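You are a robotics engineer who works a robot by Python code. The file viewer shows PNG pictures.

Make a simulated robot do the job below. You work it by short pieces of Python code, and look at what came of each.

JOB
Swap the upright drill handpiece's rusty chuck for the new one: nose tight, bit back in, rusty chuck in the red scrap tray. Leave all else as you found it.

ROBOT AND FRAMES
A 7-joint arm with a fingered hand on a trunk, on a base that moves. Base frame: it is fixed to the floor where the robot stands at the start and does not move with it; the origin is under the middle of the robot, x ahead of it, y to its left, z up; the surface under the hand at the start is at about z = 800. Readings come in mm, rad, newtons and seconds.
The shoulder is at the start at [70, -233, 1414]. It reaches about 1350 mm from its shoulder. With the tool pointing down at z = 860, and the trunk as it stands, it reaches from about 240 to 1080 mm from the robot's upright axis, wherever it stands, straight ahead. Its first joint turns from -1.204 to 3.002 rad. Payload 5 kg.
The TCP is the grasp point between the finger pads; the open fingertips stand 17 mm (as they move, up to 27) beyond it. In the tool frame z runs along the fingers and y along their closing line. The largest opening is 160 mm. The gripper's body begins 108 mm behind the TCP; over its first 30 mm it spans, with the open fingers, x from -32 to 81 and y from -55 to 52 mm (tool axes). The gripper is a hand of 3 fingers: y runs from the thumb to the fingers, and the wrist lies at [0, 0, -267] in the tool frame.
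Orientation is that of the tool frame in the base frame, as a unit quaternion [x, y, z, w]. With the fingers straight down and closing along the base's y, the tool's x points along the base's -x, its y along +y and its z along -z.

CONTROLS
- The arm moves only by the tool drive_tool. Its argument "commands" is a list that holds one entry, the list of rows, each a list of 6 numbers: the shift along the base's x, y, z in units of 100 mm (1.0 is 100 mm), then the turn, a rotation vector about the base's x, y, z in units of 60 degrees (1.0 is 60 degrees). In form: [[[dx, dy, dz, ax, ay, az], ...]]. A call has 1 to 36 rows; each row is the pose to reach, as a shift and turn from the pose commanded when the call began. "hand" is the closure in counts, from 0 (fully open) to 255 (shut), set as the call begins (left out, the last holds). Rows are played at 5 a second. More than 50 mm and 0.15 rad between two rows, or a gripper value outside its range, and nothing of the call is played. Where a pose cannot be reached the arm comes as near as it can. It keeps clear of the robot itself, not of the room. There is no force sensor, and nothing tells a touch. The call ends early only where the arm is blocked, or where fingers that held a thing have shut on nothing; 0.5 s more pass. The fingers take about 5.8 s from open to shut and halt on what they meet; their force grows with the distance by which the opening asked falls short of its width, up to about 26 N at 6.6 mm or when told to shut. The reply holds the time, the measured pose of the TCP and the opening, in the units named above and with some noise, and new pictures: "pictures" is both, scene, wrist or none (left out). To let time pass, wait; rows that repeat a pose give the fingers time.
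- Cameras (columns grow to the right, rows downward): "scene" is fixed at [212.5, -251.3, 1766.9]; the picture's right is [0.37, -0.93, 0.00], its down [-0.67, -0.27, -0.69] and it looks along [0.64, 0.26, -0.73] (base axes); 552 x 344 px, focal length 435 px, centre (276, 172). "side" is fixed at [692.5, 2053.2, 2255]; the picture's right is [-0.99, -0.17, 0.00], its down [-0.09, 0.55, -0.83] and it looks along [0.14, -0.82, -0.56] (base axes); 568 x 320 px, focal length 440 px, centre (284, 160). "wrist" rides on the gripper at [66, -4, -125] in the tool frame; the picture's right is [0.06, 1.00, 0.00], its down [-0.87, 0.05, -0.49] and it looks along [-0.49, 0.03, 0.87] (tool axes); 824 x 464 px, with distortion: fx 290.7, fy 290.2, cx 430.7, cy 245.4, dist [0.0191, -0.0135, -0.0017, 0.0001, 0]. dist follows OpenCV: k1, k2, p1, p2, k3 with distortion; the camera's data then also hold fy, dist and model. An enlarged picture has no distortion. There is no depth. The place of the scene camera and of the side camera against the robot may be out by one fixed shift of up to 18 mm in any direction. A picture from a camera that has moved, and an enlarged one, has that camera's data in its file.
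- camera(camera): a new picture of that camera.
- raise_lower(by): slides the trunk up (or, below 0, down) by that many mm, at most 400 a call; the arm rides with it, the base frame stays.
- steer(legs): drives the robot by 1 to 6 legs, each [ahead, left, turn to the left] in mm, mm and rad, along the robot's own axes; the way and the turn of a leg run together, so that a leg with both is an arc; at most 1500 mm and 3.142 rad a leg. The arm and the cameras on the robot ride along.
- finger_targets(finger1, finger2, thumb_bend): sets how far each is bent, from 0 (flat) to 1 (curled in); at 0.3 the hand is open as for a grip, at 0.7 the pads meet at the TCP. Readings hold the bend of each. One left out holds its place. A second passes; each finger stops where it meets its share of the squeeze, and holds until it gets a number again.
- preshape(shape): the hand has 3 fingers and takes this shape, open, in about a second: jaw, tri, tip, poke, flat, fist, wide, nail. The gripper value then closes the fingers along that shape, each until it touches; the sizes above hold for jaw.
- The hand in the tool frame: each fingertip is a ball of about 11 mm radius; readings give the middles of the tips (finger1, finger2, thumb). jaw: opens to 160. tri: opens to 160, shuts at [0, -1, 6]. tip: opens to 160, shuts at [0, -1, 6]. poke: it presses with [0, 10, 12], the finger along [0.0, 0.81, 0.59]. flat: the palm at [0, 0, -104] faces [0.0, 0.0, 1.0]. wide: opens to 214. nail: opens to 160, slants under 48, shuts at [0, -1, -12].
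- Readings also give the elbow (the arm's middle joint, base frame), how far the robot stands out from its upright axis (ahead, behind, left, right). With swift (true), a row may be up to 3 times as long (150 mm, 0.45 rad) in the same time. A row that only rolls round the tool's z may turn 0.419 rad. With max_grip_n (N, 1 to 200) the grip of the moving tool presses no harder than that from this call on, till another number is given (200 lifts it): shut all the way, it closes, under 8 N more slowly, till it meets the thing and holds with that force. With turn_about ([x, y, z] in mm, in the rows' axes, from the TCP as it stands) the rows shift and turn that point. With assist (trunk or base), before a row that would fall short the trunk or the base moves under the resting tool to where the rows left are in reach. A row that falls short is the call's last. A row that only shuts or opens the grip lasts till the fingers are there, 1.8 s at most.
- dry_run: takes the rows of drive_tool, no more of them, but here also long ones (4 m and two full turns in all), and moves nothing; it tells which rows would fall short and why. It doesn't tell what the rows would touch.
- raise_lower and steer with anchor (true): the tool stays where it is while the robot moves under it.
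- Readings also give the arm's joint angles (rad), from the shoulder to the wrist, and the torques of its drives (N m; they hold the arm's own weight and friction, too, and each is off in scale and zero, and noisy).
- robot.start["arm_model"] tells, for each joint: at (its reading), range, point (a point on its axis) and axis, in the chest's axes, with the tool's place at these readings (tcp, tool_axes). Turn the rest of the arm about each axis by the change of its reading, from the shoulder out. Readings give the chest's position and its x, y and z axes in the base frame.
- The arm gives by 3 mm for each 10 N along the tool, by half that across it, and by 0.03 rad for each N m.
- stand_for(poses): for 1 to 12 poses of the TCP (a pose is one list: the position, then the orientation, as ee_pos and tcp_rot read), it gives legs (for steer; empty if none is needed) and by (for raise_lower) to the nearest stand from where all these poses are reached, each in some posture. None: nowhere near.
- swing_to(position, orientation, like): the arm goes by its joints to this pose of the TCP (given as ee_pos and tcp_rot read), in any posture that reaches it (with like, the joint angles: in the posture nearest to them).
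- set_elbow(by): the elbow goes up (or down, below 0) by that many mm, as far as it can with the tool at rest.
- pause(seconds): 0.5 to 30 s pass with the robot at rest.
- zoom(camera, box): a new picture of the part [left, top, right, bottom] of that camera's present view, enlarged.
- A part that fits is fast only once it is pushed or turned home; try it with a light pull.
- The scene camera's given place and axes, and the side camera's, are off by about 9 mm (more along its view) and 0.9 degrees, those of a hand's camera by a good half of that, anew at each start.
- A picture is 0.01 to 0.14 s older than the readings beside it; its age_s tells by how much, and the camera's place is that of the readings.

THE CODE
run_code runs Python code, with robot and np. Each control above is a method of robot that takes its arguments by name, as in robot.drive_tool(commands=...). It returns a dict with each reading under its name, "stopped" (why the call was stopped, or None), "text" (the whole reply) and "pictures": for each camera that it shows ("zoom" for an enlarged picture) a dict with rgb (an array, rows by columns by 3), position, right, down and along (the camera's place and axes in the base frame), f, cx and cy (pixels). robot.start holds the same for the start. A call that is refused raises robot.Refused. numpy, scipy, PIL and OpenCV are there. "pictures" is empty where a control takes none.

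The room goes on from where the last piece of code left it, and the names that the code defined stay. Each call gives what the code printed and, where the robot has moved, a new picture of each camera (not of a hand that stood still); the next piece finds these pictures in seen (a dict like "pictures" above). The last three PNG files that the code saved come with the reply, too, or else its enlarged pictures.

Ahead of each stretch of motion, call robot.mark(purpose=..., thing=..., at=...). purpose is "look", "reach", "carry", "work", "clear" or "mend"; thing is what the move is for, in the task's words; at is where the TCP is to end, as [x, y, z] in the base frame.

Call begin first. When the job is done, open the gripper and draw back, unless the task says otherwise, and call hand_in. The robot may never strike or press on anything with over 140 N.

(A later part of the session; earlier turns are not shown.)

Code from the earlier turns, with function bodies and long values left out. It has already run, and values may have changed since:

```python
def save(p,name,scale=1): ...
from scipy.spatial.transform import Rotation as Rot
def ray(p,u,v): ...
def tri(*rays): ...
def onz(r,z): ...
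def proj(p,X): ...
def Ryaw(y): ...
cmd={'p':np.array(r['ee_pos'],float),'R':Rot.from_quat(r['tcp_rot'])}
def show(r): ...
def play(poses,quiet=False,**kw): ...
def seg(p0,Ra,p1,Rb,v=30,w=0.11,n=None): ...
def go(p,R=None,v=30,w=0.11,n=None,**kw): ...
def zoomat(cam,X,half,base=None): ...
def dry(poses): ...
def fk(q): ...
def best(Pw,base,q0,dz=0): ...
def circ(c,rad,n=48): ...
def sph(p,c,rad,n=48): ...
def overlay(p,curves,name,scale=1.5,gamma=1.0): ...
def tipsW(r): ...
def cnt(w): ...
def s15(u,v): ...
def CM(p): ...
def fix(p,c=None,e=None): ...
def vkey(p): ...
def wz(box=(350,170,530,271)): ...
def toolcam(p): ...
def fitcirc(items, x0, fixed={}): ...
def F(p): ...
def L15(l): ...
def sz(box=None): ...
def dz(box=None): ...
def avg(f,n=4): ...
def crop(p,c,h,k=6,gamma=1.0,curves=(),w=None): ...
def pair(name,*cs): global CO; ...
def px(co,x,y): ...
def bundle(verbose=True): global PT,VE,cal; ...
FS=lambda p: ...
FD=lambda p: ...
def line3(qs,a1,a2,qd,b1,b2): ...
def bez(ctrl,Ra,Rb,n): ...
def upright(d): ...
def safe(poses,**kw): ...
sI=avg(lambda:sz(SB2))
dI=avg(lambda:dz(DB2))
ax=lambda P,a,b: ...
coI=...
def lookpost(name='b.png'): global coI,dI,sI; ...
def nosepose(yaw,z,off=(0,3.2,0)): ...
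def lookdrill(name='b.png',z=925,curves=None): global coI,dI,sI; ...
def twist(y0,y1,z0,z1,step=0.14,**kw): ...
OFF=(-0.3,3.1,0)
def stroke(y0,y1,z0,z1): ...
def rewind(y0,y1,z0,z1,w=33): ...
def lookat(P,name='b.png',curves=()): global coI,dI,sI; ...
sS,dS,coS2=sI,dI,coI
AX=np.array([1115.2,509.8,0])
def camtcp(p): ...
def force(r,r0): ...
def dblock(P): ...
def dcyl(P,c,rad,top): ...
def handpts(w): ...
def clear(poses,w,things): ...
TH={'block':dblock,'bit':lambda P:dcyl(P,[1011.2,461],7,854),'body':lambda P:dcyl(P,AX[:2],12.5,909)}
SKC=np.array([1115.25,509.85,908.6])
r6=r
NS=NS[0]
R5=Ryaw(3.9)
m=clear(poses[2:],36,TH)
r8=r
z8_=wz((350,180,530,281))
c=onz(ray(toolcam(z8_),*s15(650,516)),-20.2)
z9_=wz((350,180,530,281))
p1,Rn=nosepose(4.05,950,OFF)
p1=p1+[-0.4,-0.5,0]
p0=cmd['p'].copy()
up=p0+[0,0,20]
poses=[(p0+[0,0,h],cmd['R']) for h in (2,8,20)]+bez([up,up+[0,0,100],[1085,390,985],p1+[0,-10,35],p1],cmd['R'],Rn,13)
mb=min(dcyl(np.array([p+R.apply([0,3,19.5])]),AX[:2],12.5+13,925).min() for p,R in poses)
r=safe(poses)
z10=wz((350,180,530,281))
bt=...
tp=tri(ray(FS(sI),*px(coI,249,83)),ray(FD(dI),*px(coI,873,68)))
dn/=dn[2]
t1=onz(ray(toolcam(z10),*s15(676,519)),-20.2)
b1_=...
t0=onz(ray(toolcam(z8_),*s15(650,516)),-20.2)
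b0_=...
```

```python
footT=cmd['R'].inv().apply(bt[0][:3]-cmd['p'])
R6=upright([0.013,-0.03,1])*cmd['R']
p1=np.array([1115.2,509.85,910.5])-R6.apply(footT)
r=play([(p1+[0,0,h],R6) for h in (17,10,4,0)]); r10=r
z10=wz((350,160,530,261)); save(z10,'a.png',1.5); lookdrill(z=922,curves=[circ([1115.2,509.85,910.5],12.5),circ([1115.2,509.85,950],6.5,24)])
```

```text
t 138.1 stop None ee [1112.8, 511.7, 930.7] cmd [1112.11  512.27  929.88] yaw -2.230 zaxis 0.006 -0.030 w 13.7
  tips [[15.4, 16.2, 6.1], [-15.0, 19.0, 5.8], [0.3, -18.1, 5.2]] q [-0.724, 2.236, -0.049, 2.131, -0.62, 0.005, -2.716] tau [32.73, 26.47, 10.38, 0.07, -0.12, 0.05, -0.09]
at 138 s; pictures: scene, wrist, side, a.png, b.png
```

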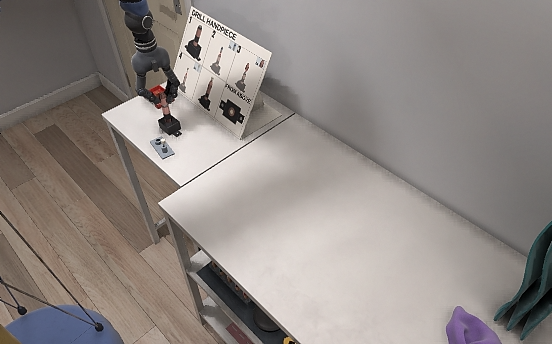

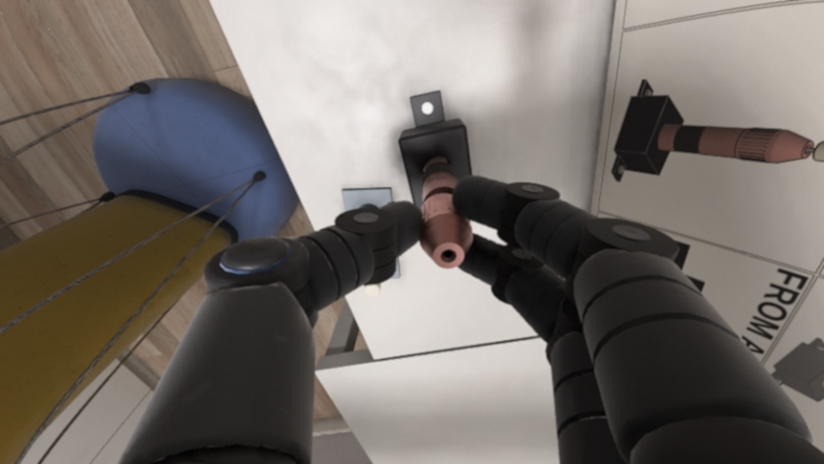

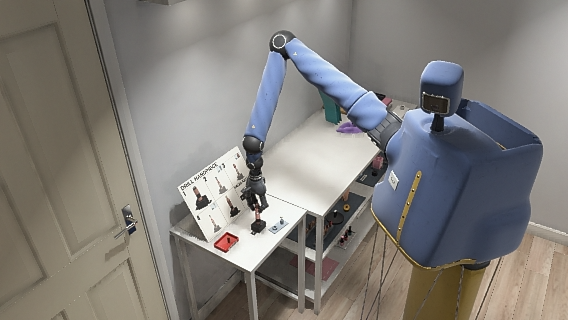

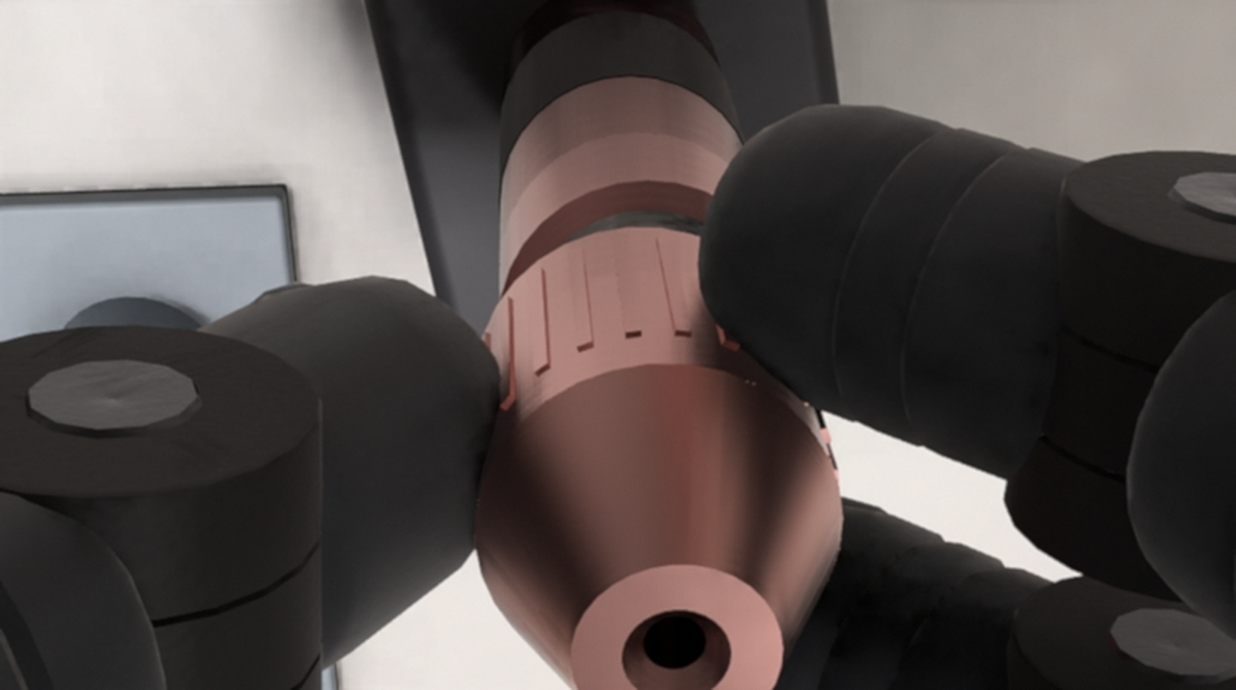

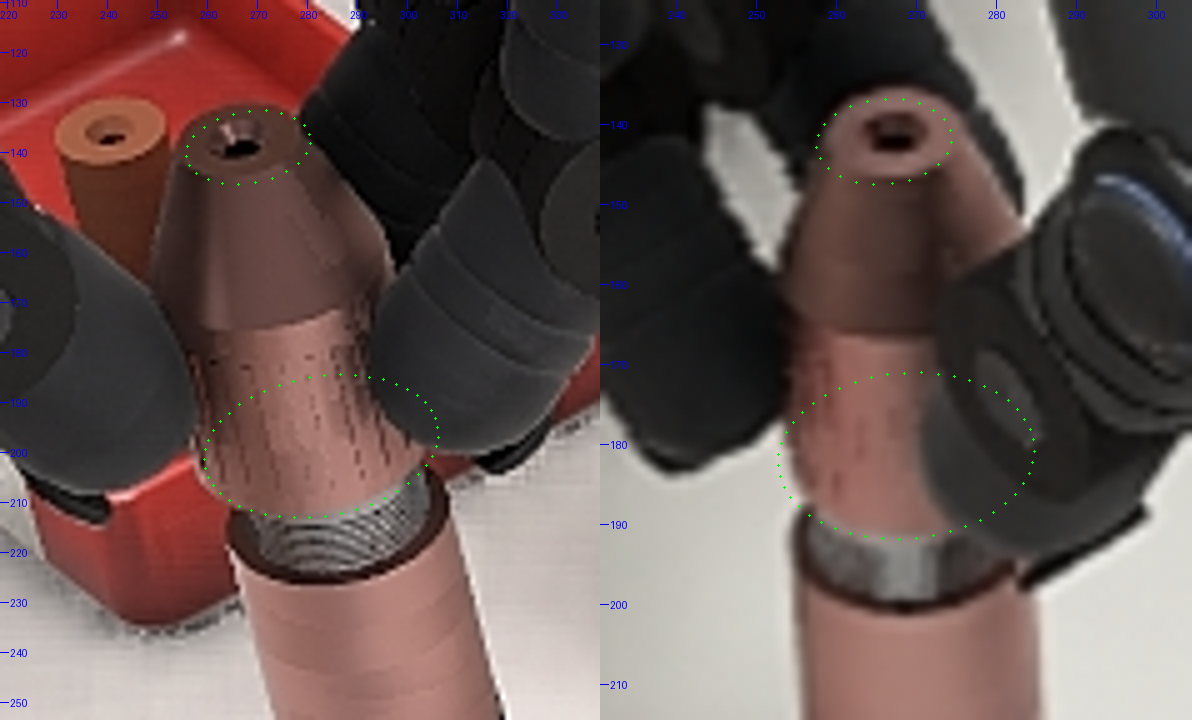

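```python
p0=cmd['p']+[0.6,-0.5,0]
r=play([(p0-[0,0,h],cmd['R']) for h in (1,4,6.5,7.5)]); r11=r; print(force(r,r10))
z11=wz(); save(z11,'a.png',1.5); lookdrill(z=915,curves=[circ([1115.2,509.85,904.8],12.5),circ([1115.2,509.85,944.1],6.5,24)])
```

```text
t 139.4 stop None ee [1113.6, 513.7, 923.1] cmd [1112.71  511.77  922.38] yaw -2.230 zaxis 0.006 -0.030 w 13.8
  tips [[14.9, 15.3, 6.2], [-15.0, 18.5, 6.0], [0.3, -18.1, 5.2]] q [-0.745, 2.232, -0.04, 2.122, -0.613, -0.002, -2.719] tau [31.65, 25.86, 9.72, -0.21, -0.39, 0.16, -0.08]
[-0.8   0.02  1.19]
at 139 s; pictures: scene, wrist, side, a.png, b.png
```

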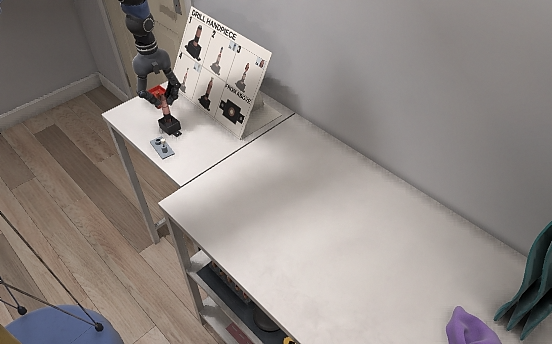

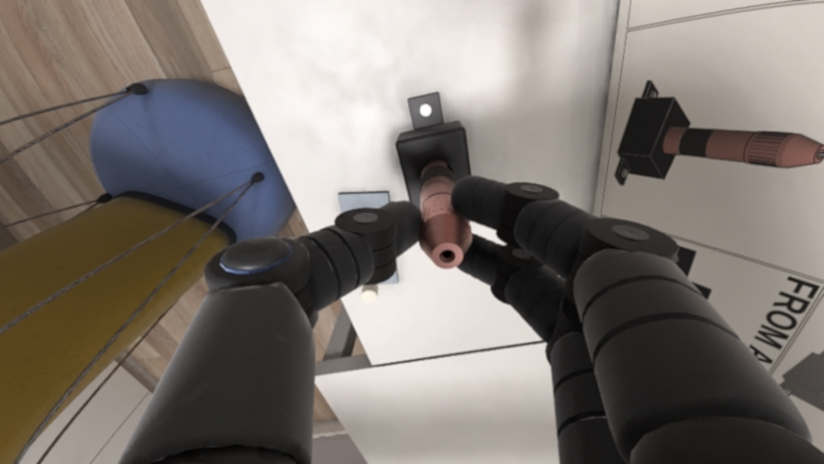

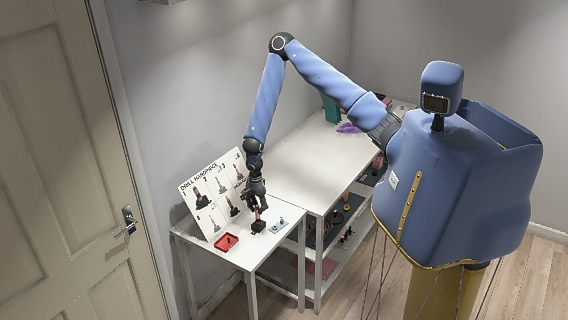

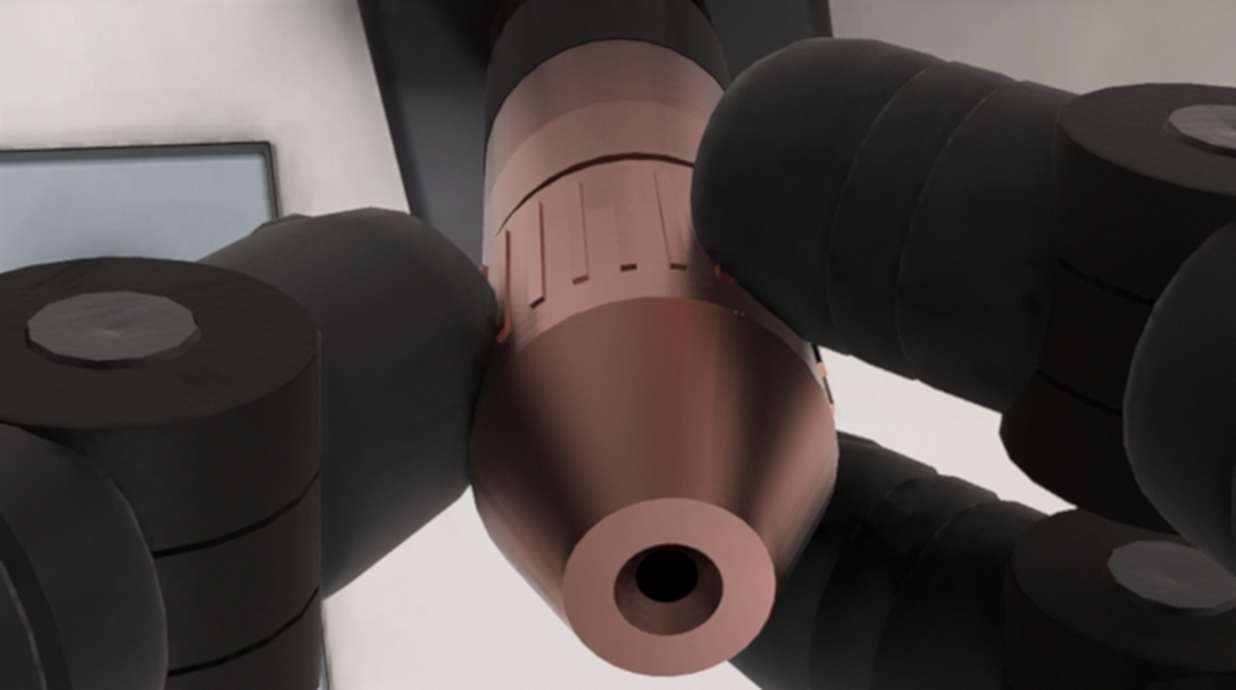

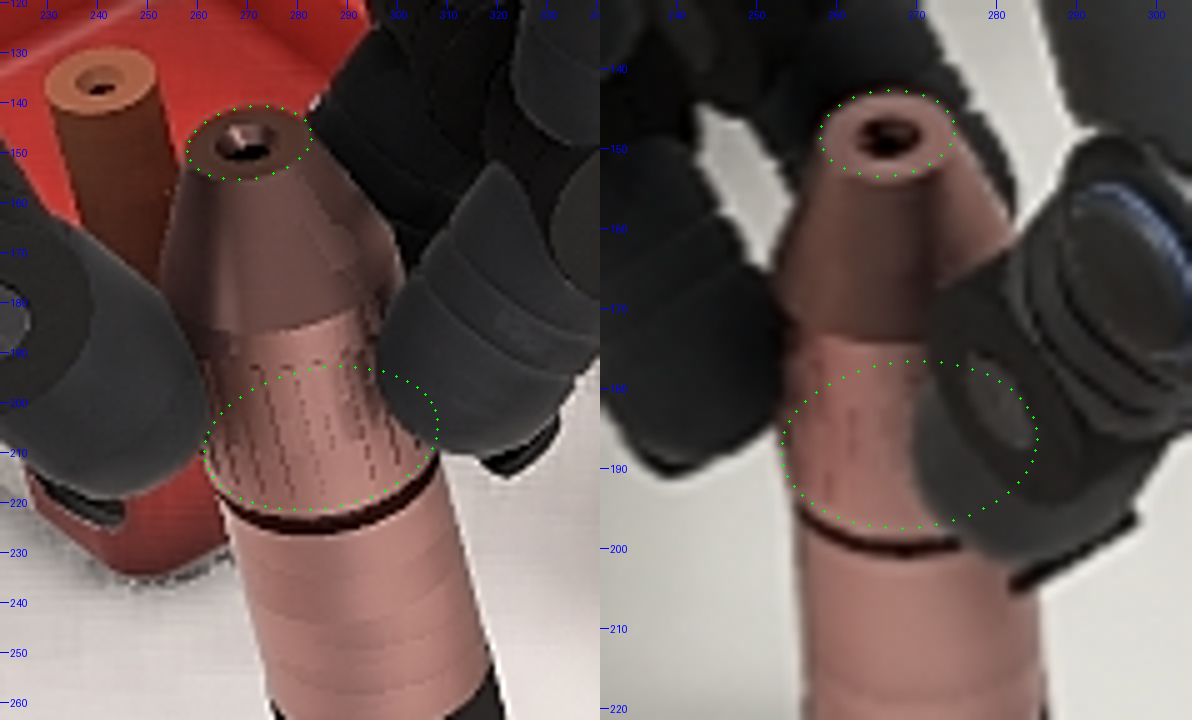

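```python
AX=np.array([1114.95,509.6,0])
robot.mark(purpose='work',thing='nose',at=[1112,510,917])
def rigid(ang,dz_,step):
    n=int(np.ceil(abs(ang)/step)); out=[]
    for i in range(1,n+1):
        Q=Rot.from_rotvec([0,0,ang*i/n]); out.append((AX+Q.apply(cmd['p']-AX)+[0,0,dz_*i/n],Q*cmd['R']))
    return out
try: r=play(rigid(-5.6,-1.7,0.2))
except robot.Refused as e:
    print(e); play(rigid(-2.8,-1.0,0.14),quiet=True); r=play(rigid(-2.8,-0.7,0.14))
z12=wz(); pair('a.png',crop(z11,(435,260),165,2,w=150),crop(z12,(435,260),165,2,w=150)); lookdrill(z=915,curves=[circ([1115.2,509.85,904.8],12.5),circ([1115.2,509.85,944.1],6.5,24)])
```

```text
t 145.4 stop None ee [1112.2, 510.0, 922.2] cmd [1111.84  509.87  920.68] yaw -1.551 zaxis 0.023 -0.017 w 13.9
  tips [[15.2, 14.3, 4.8], [-15.0, 18.5, 6.0], [0.3, -18.1, 5.2]] q [-0.862, 1.866, 0.382, 2.112, -1.049, -0.113, 2.766] tau [25.64, 25.91, 14.52, 1.48, -0.54, -0.06, -0.21]
at 145 s; pictures: scene, wrist, side, a.png, b.png
```

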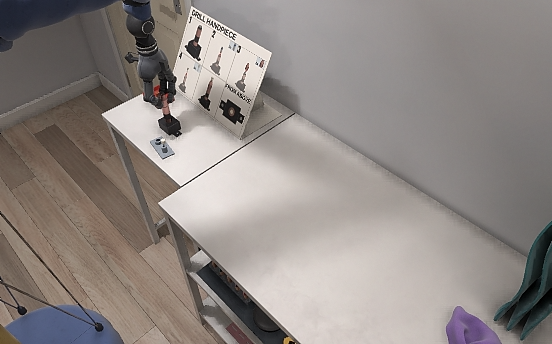

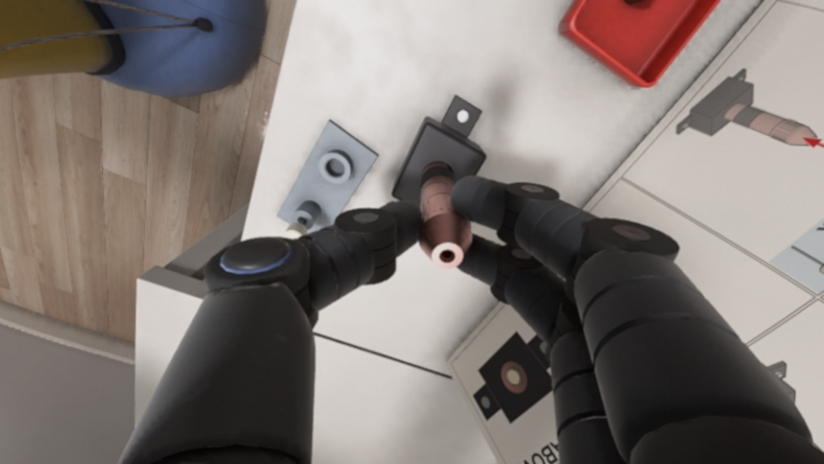

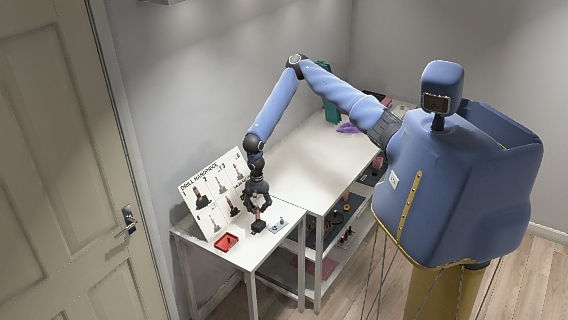

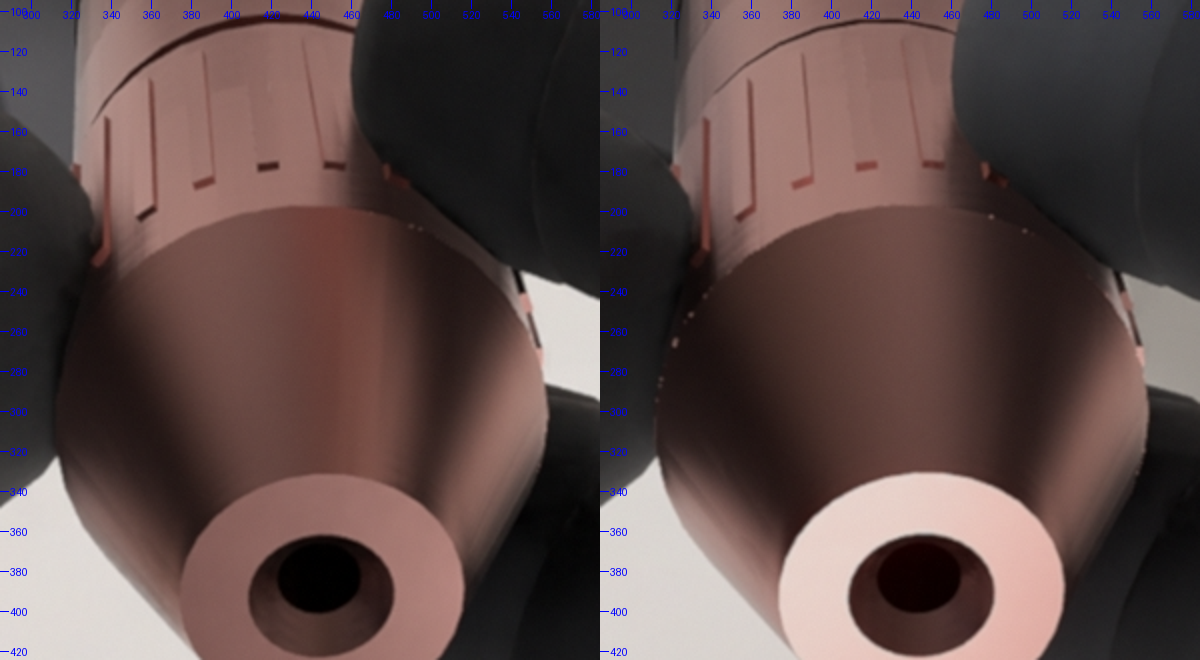

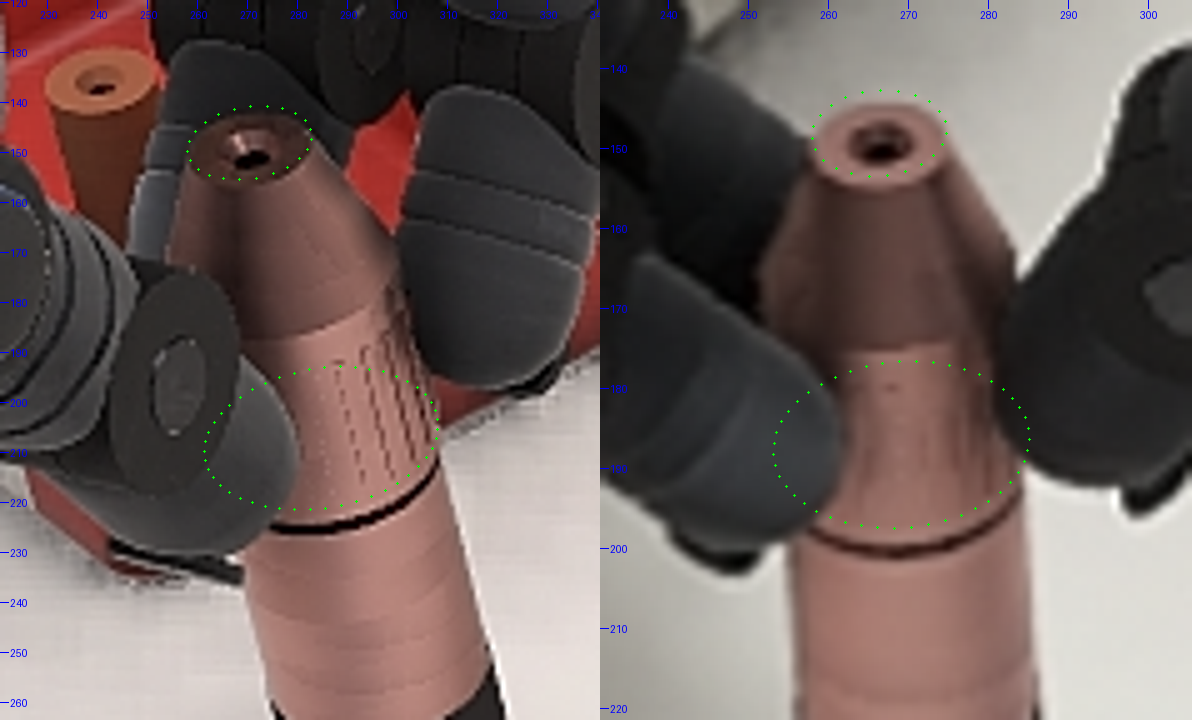

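```python
AX=np.array([1115.0,509.65,0])
r=rewind(-1.55,4.05,921.0,919.0)
r=play([(cmd['p'],cmd['R'])],hand=255,max_grip_n=14)
zP0=wz()
r=stroke(4.05,-1.55,919.0,917.6)
zP=wz(); lookdrill(z=912,curves=[circ([1115.1,509.9,940.5],6.5,24)])
pair('a.png',crop(zP0,(435,260),165,2,w=150),crop(zP,(435,260),165,2,w=150))
```

```text
t 151.1 stop None ee [1112.7, 512.2, 919.4] cmd [1112.74  511.79  919.  ] yaw -2.239 zaxis -0.005 -0.003 w 15.3
  tips [[15.0, 16.0, 6.3], [-15.5, 18.3, 6.6], [-0.4, -17.7, 4.4]] q [-0.747, 2.283, -0.105, 2.117, -0.508, 0.028, -2.709] tau [33.17, 27.08, 10.17, -0.31, 0.24, 0.35, -0.05]
t 155.5 stop None ee [1112.8, 508.8, 919.1] cmd [1111.89  509.89  917.6 ] yaw -1.551 zaxis -0.004 -0.007 w 15.7
  tips [[15.3, 17.2, 5.3], [-14.4, 17.1, 6.2], [-0.4, -17.7, 4.4]] q [-0.855, 1.878, 0.36, 2.094, -1.031, -0.077, 2.758] tau [27.97, 27.03, 16.88, 3.21, 0.71, 0.67, -0.05]
at 156 s; pictures: scene, wrist, side, b.png, a.png
```

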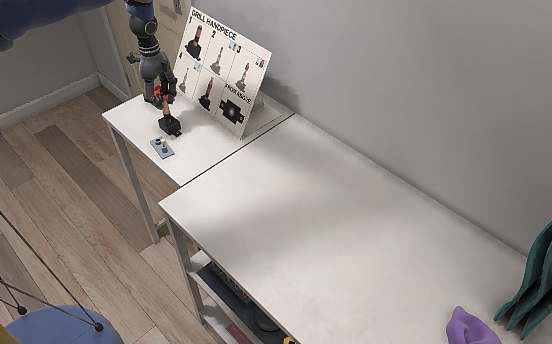

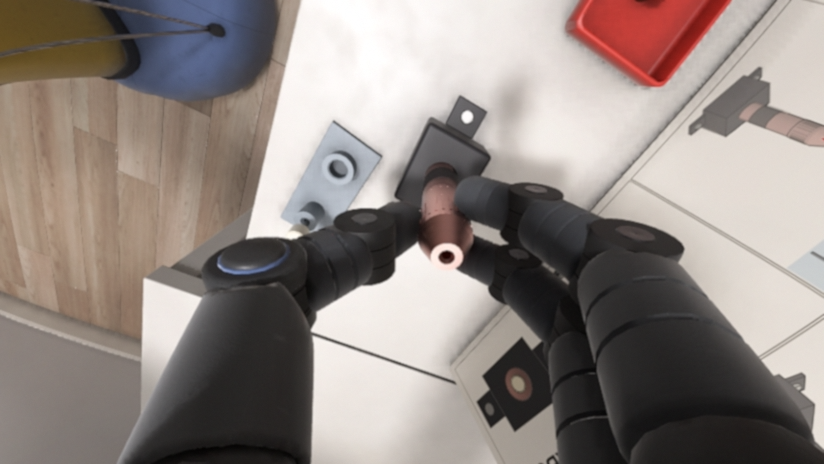

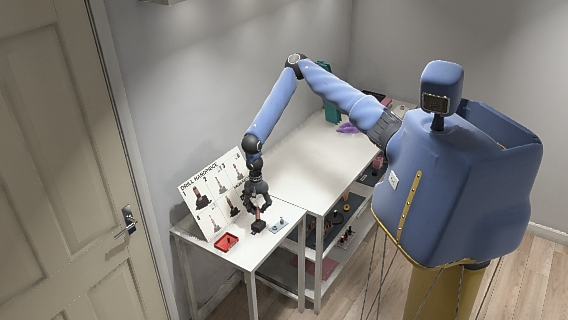

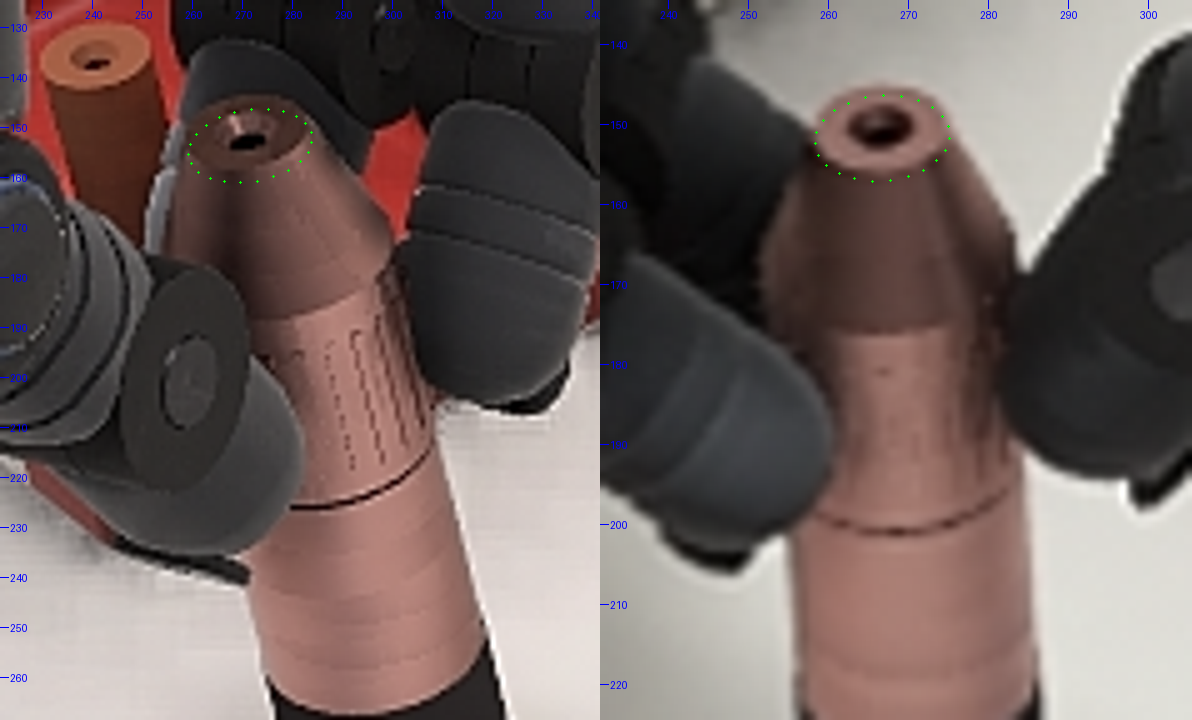

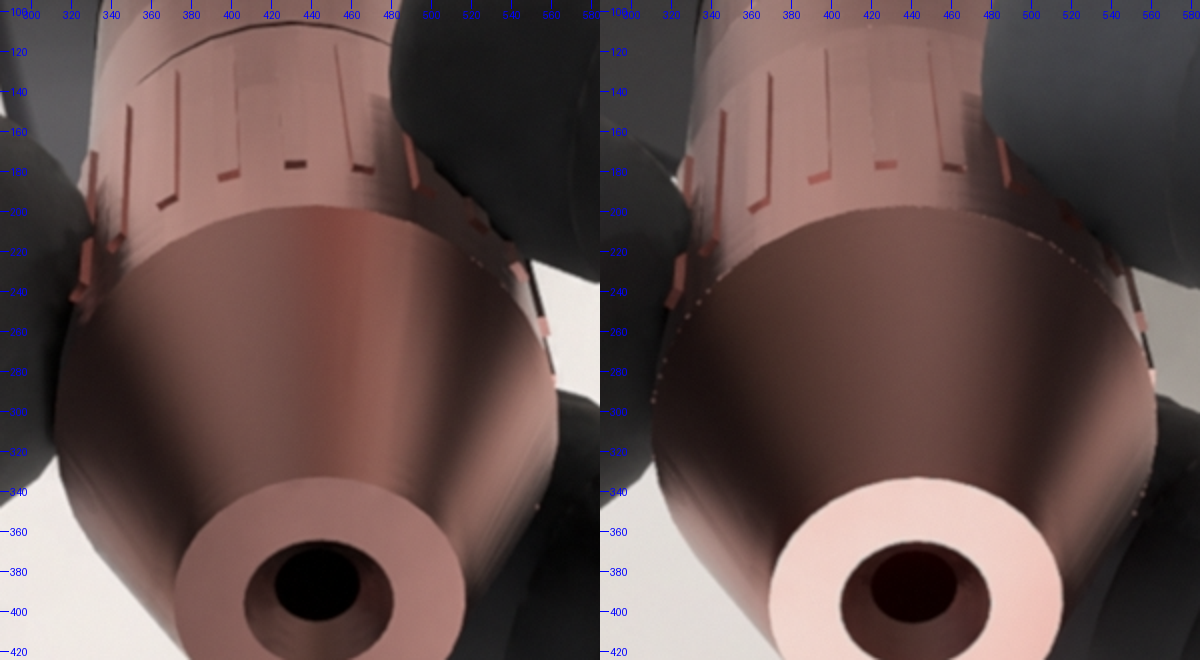

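```python
r=rewind(-1.55,4.05,918.0,917.8)
r=play([(cmd['p'],cmd['R'])],hand=255,max_grip_n=18)
zP0=wz()
r=stroke(4.05,-1.55,917.8,916.4)
zP=wz(); lookdrill(z=912,curves=[circ([1115.1,509.9,940.5],6.5,24)])
pair('a.png',crop(zP0,(435,260),165,2,w=150),crop(zP,(435,260),165,2,w=150))
```

```text
t 161.8 stop None ee [1112.0, 512.3, 917.7] cmd [1112.74  511.79  917.8 ] yaw -2.239 zaxis -0.005 -0.003 w 15.3
  tips [[14.8, 16.2, 5.2], [-15.2, 18.6, 6.3], [-0.3, -18.0, 3.6]] q [-0.759, 2.344, -0.152, 2.121, -0.428, 0.033, -2.686] tau [33.89, 25.48, 7.98, -1.11, -0.4, 0.02, -0.01]
t 166.2 stop None ee [1112.7, 510.1, 917.6] cmd [1111.89  509.89  916.4 ] yaw -1.554 zaxis -0.001 -0.001 w 15.4
  tips [[15.1, 14.2, 5.2], [-15.1, 18.5, 6.2], [-0.3, -18.0, 3.6]] q [-0.829, 1.897, 0.312, 2.098, -0.997, -0.073, 2.765] tau [26.86, 26.77, 14.49, -0.59, -0.7, -0.78, 0.01]
at 166 s; pictures: scene, wrist, side, b.png, a.png
```

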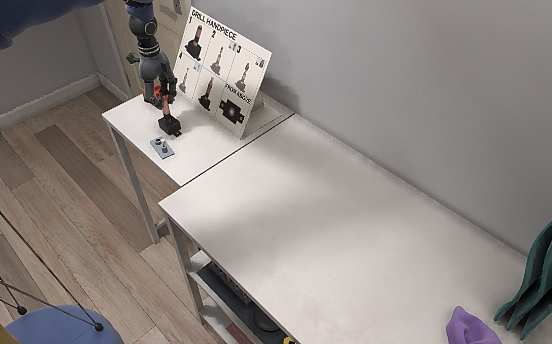

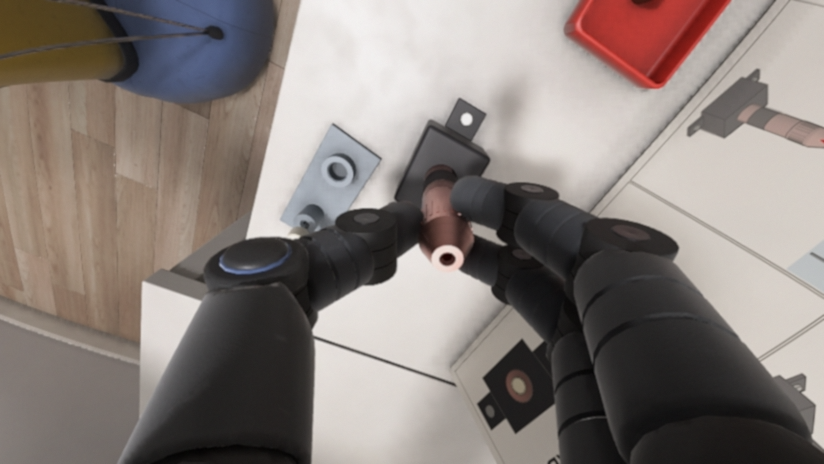

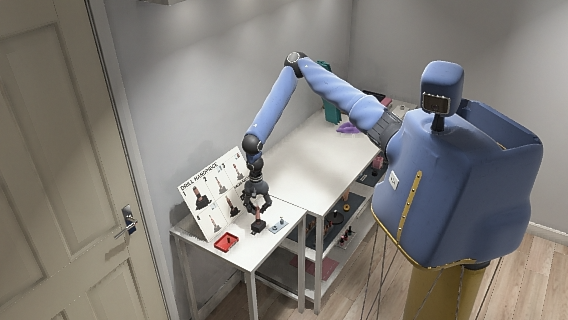

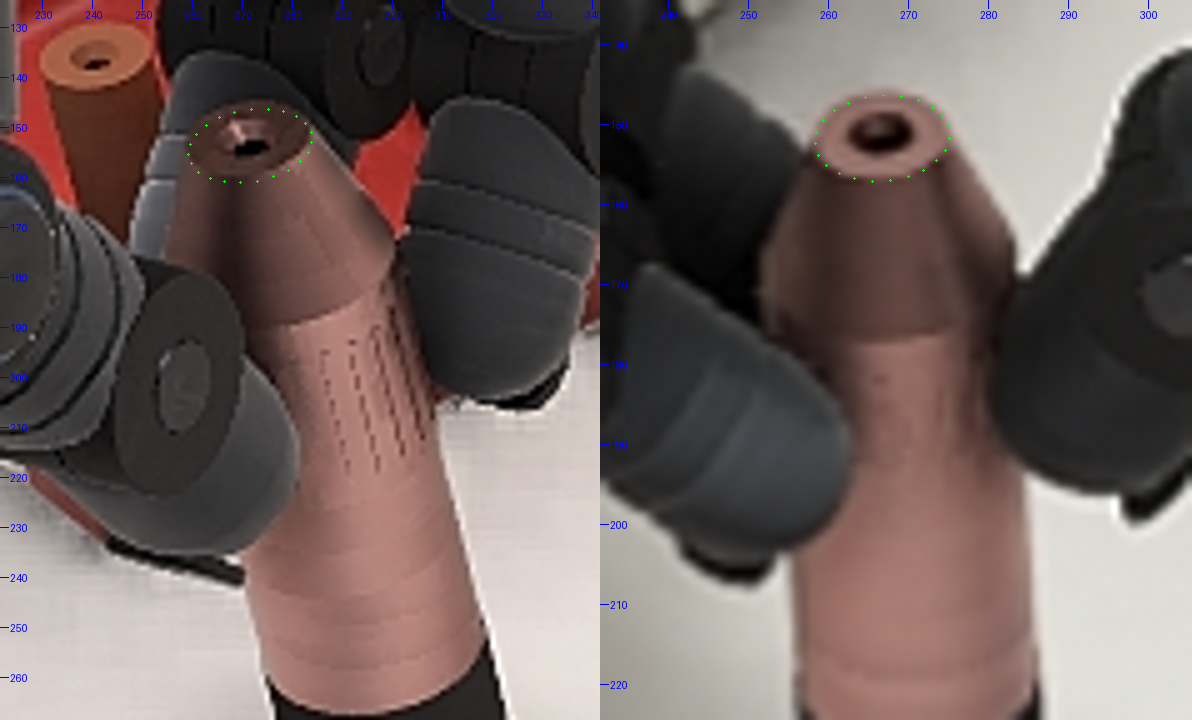

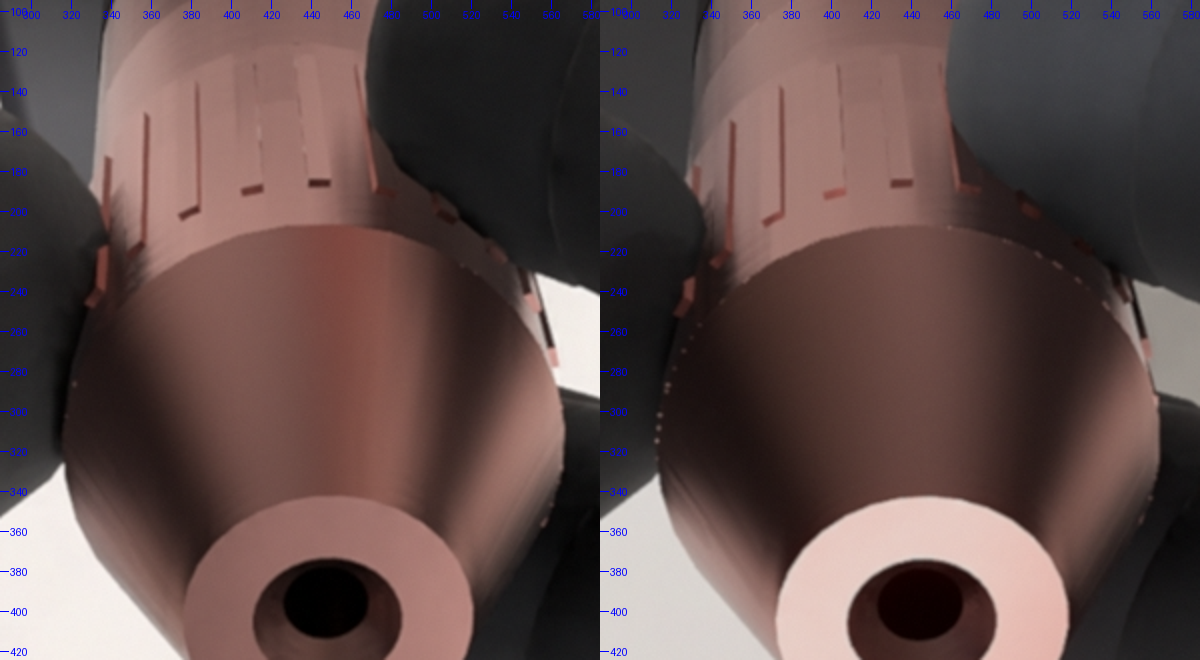

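```python
r=rewind(-1.55,2.3,916.8,916.8)
r=play([(cmd['p'],cmd['R'])],hand=255,max_grip_n=24)
shots=[wz()]
y=2.3; z=916.8
for dy in (1.7,0.33,0.33,0.33,0.33,0.33,0.33):
    r=twist(y,y-dy,z,z-0.19*dy,step=0.17); y-=dy; z-=0.19*dy
    shots.append(wz())
    if abs(r['joint torques'][6]+0.07)>0.22: break
print(y)
lookdrill(z=912,curves=[circ([1115.1,509.9,940.5],6.5,24)])
pair('a.png',*[crop(s,(425,210),110,2,w=75) for s in shots[-4:]])
```

```text
t 171.7 stop None ee [1118.0, 511.3, 916.8] cmd [1117.51  511.49  916.8 ] yaw 2.292 zaxis -0.004 -0.000 w 13.0
  tips [[15.0, 17.2, 7.4], [-14.2, 16.5, 6.0], [0.9, -17.0, 3.8]] q [-0.744, 2.208, -0.042, 2.101, -0.6, 0.021, -0.99] tau [32.03, 28.25, 11.18, -0.57, -0.07, 0.15, -0.05]
t 174.2 stop None ee [1117.4, 507.4, 916.5] cmd [1116.5   506.92  916.48] yaw 0.597 zaxis 0.000 0.000 w 13.1
  tips [[14.6, 17.4, 5.3], [-15.6, 16.2, 4.4], [0.2, -17.0, 4.8]] q [-0.742, 2.033, 0.103, 2.098, -0.812, -0.026, 0.644] tau [28.58, 29.62, 14.71, 3.12, 0.5, 1.12, -0.08]
t 175.0 stop None ee [1116.4, 505.5, 918.0] cmd [1115.54  506.58  916.41] yaw 0.267 zaxis 0.004 0.003 w 12.9
  tips [[14.8, 16.3, 6.6], [-15.3, 15.5, 5.9], [-0.3, -17.9, 4.6]] q [-0.745, 2.004, 0.131, 2.1, -0.846, -0.04, 0.963] tau [28.92, 29.7, 16.21, 2.02, 0.85, 0.68, -0.09]
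t 175.8 stop None ee [1115.0, 507.1, 916.9] cmd [1114.51  506.57  916.35] yaw -0.058 zaxis 0.000 0.000 w 12.9
  tips [[14.9, 15.6, 6.4], [-14.9, 16.8, 5.7], [-0.3, -17.9, 4.6]] q [-0.759, 1.983, 0.162, 2.098, -0.88, -0.044, 1.286] tau [28.79, 30.18, 16.03, 1.37, 0.75, 0.36, -0.07]
t 176.6 stop None ee [1112.3, 506.8, 915.6] cmd [1113.54  506.9   916.29] yaw -0.389 zaxis -0.000 -0.002 w 12.8
  tips [[15.0, 12.2, 5.3], [-15.5, 19.2, 6.1], [-0.1, -16.7, 5.5]] q [-0.77, 1.96, 0.192, 2.1, -0.906, -0.051, 1.611] tau [30.72, 30.96, 17.35, -2.33, 0.97, -1.24, -0.01]
t 177.4 stop None ee [1109.3, 509.0, 915.1] cmd [1112.73  507.52  916.23] yaw -0.715 zaxis -0.003 -0.003 w 12.3
  tips [[15.4, 9.6, 4.1], [-14.4, 19.5, 5.9], [0.5, -17.0, 4.2]] q [-0.784, 1.943, 0.22, 2.103, -0.93, -0.058, 1.936] tau [32.72, 32.81, 18.38, -6.18, 0.1, -3.09, 0.28]
-0.7200000000000002
at 177 s; pictures: scene, wrist, side, b.png, a.png
```

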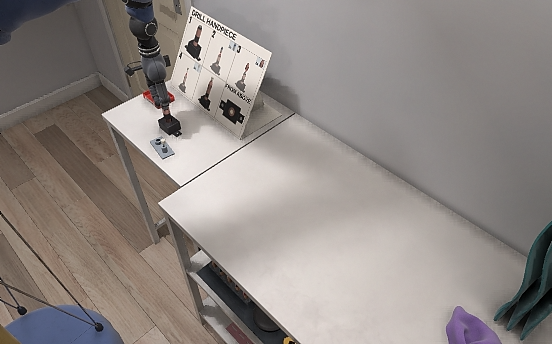

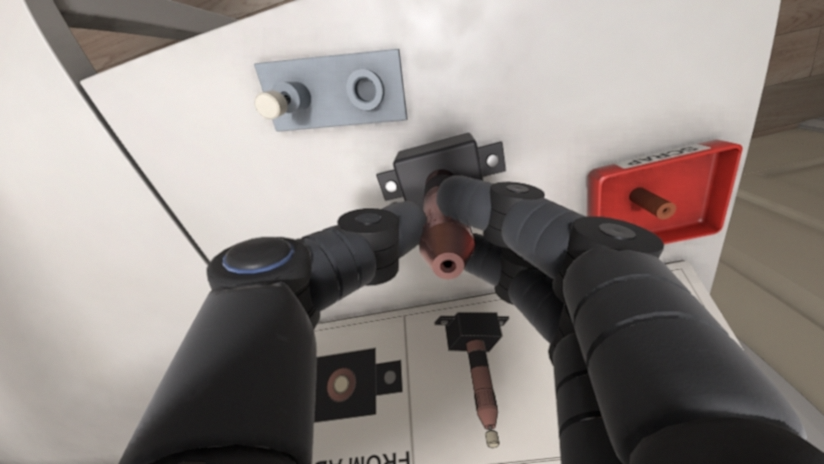

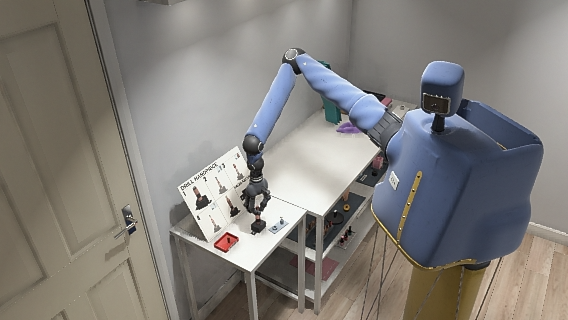

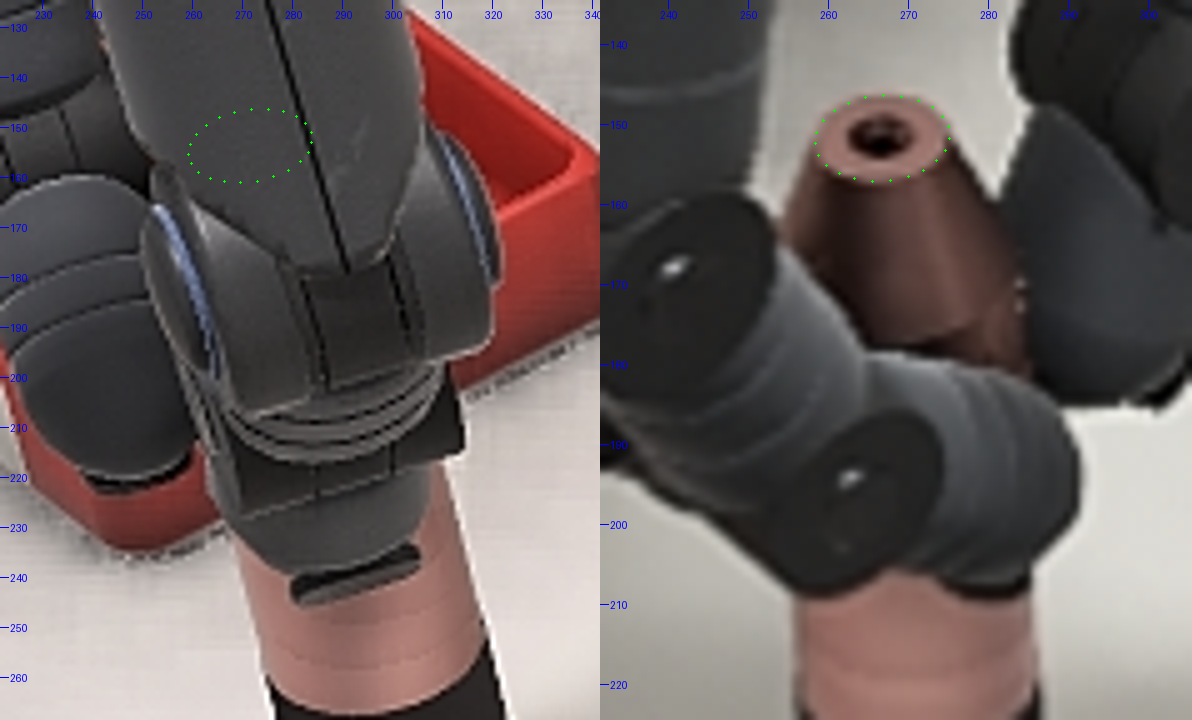

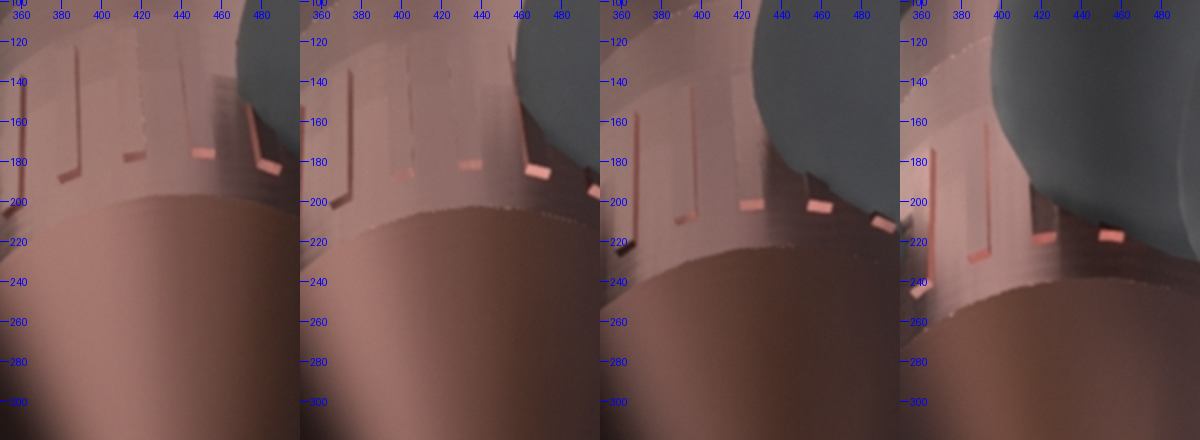

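```python
robot.mark(purpose='clear',thing='nose',at=[1113,507,968])
r=play([(cmd['p'],cmd['R'])],hand=cnt(34))
zN1=wz(); save(zN1,'a.png',1.5)
lookat(np.array([1010,462,840.]),'b.png')
```

```text
t 178.7 stop None ee [1113.7, 507.3, 917.9] cmd [1112.73  507.52  916.23] yaw -0.721 zaxis 0.002 -0.001 w 34.2
  tips [[14.8, 28.5, 7.4], [-14.3, 27.8, 6.8], [-0.2, -29.2, 5.2]] q [-0.778, 1.943, 0.22, 2.1, -0.932, -0.058, 1.939] tau [26.79, 29.73, 14.73, 1.07, 0.01, 0.16, -0.12]
at 179 s; pictures: scene, wrist, side, a.png, b.png
```

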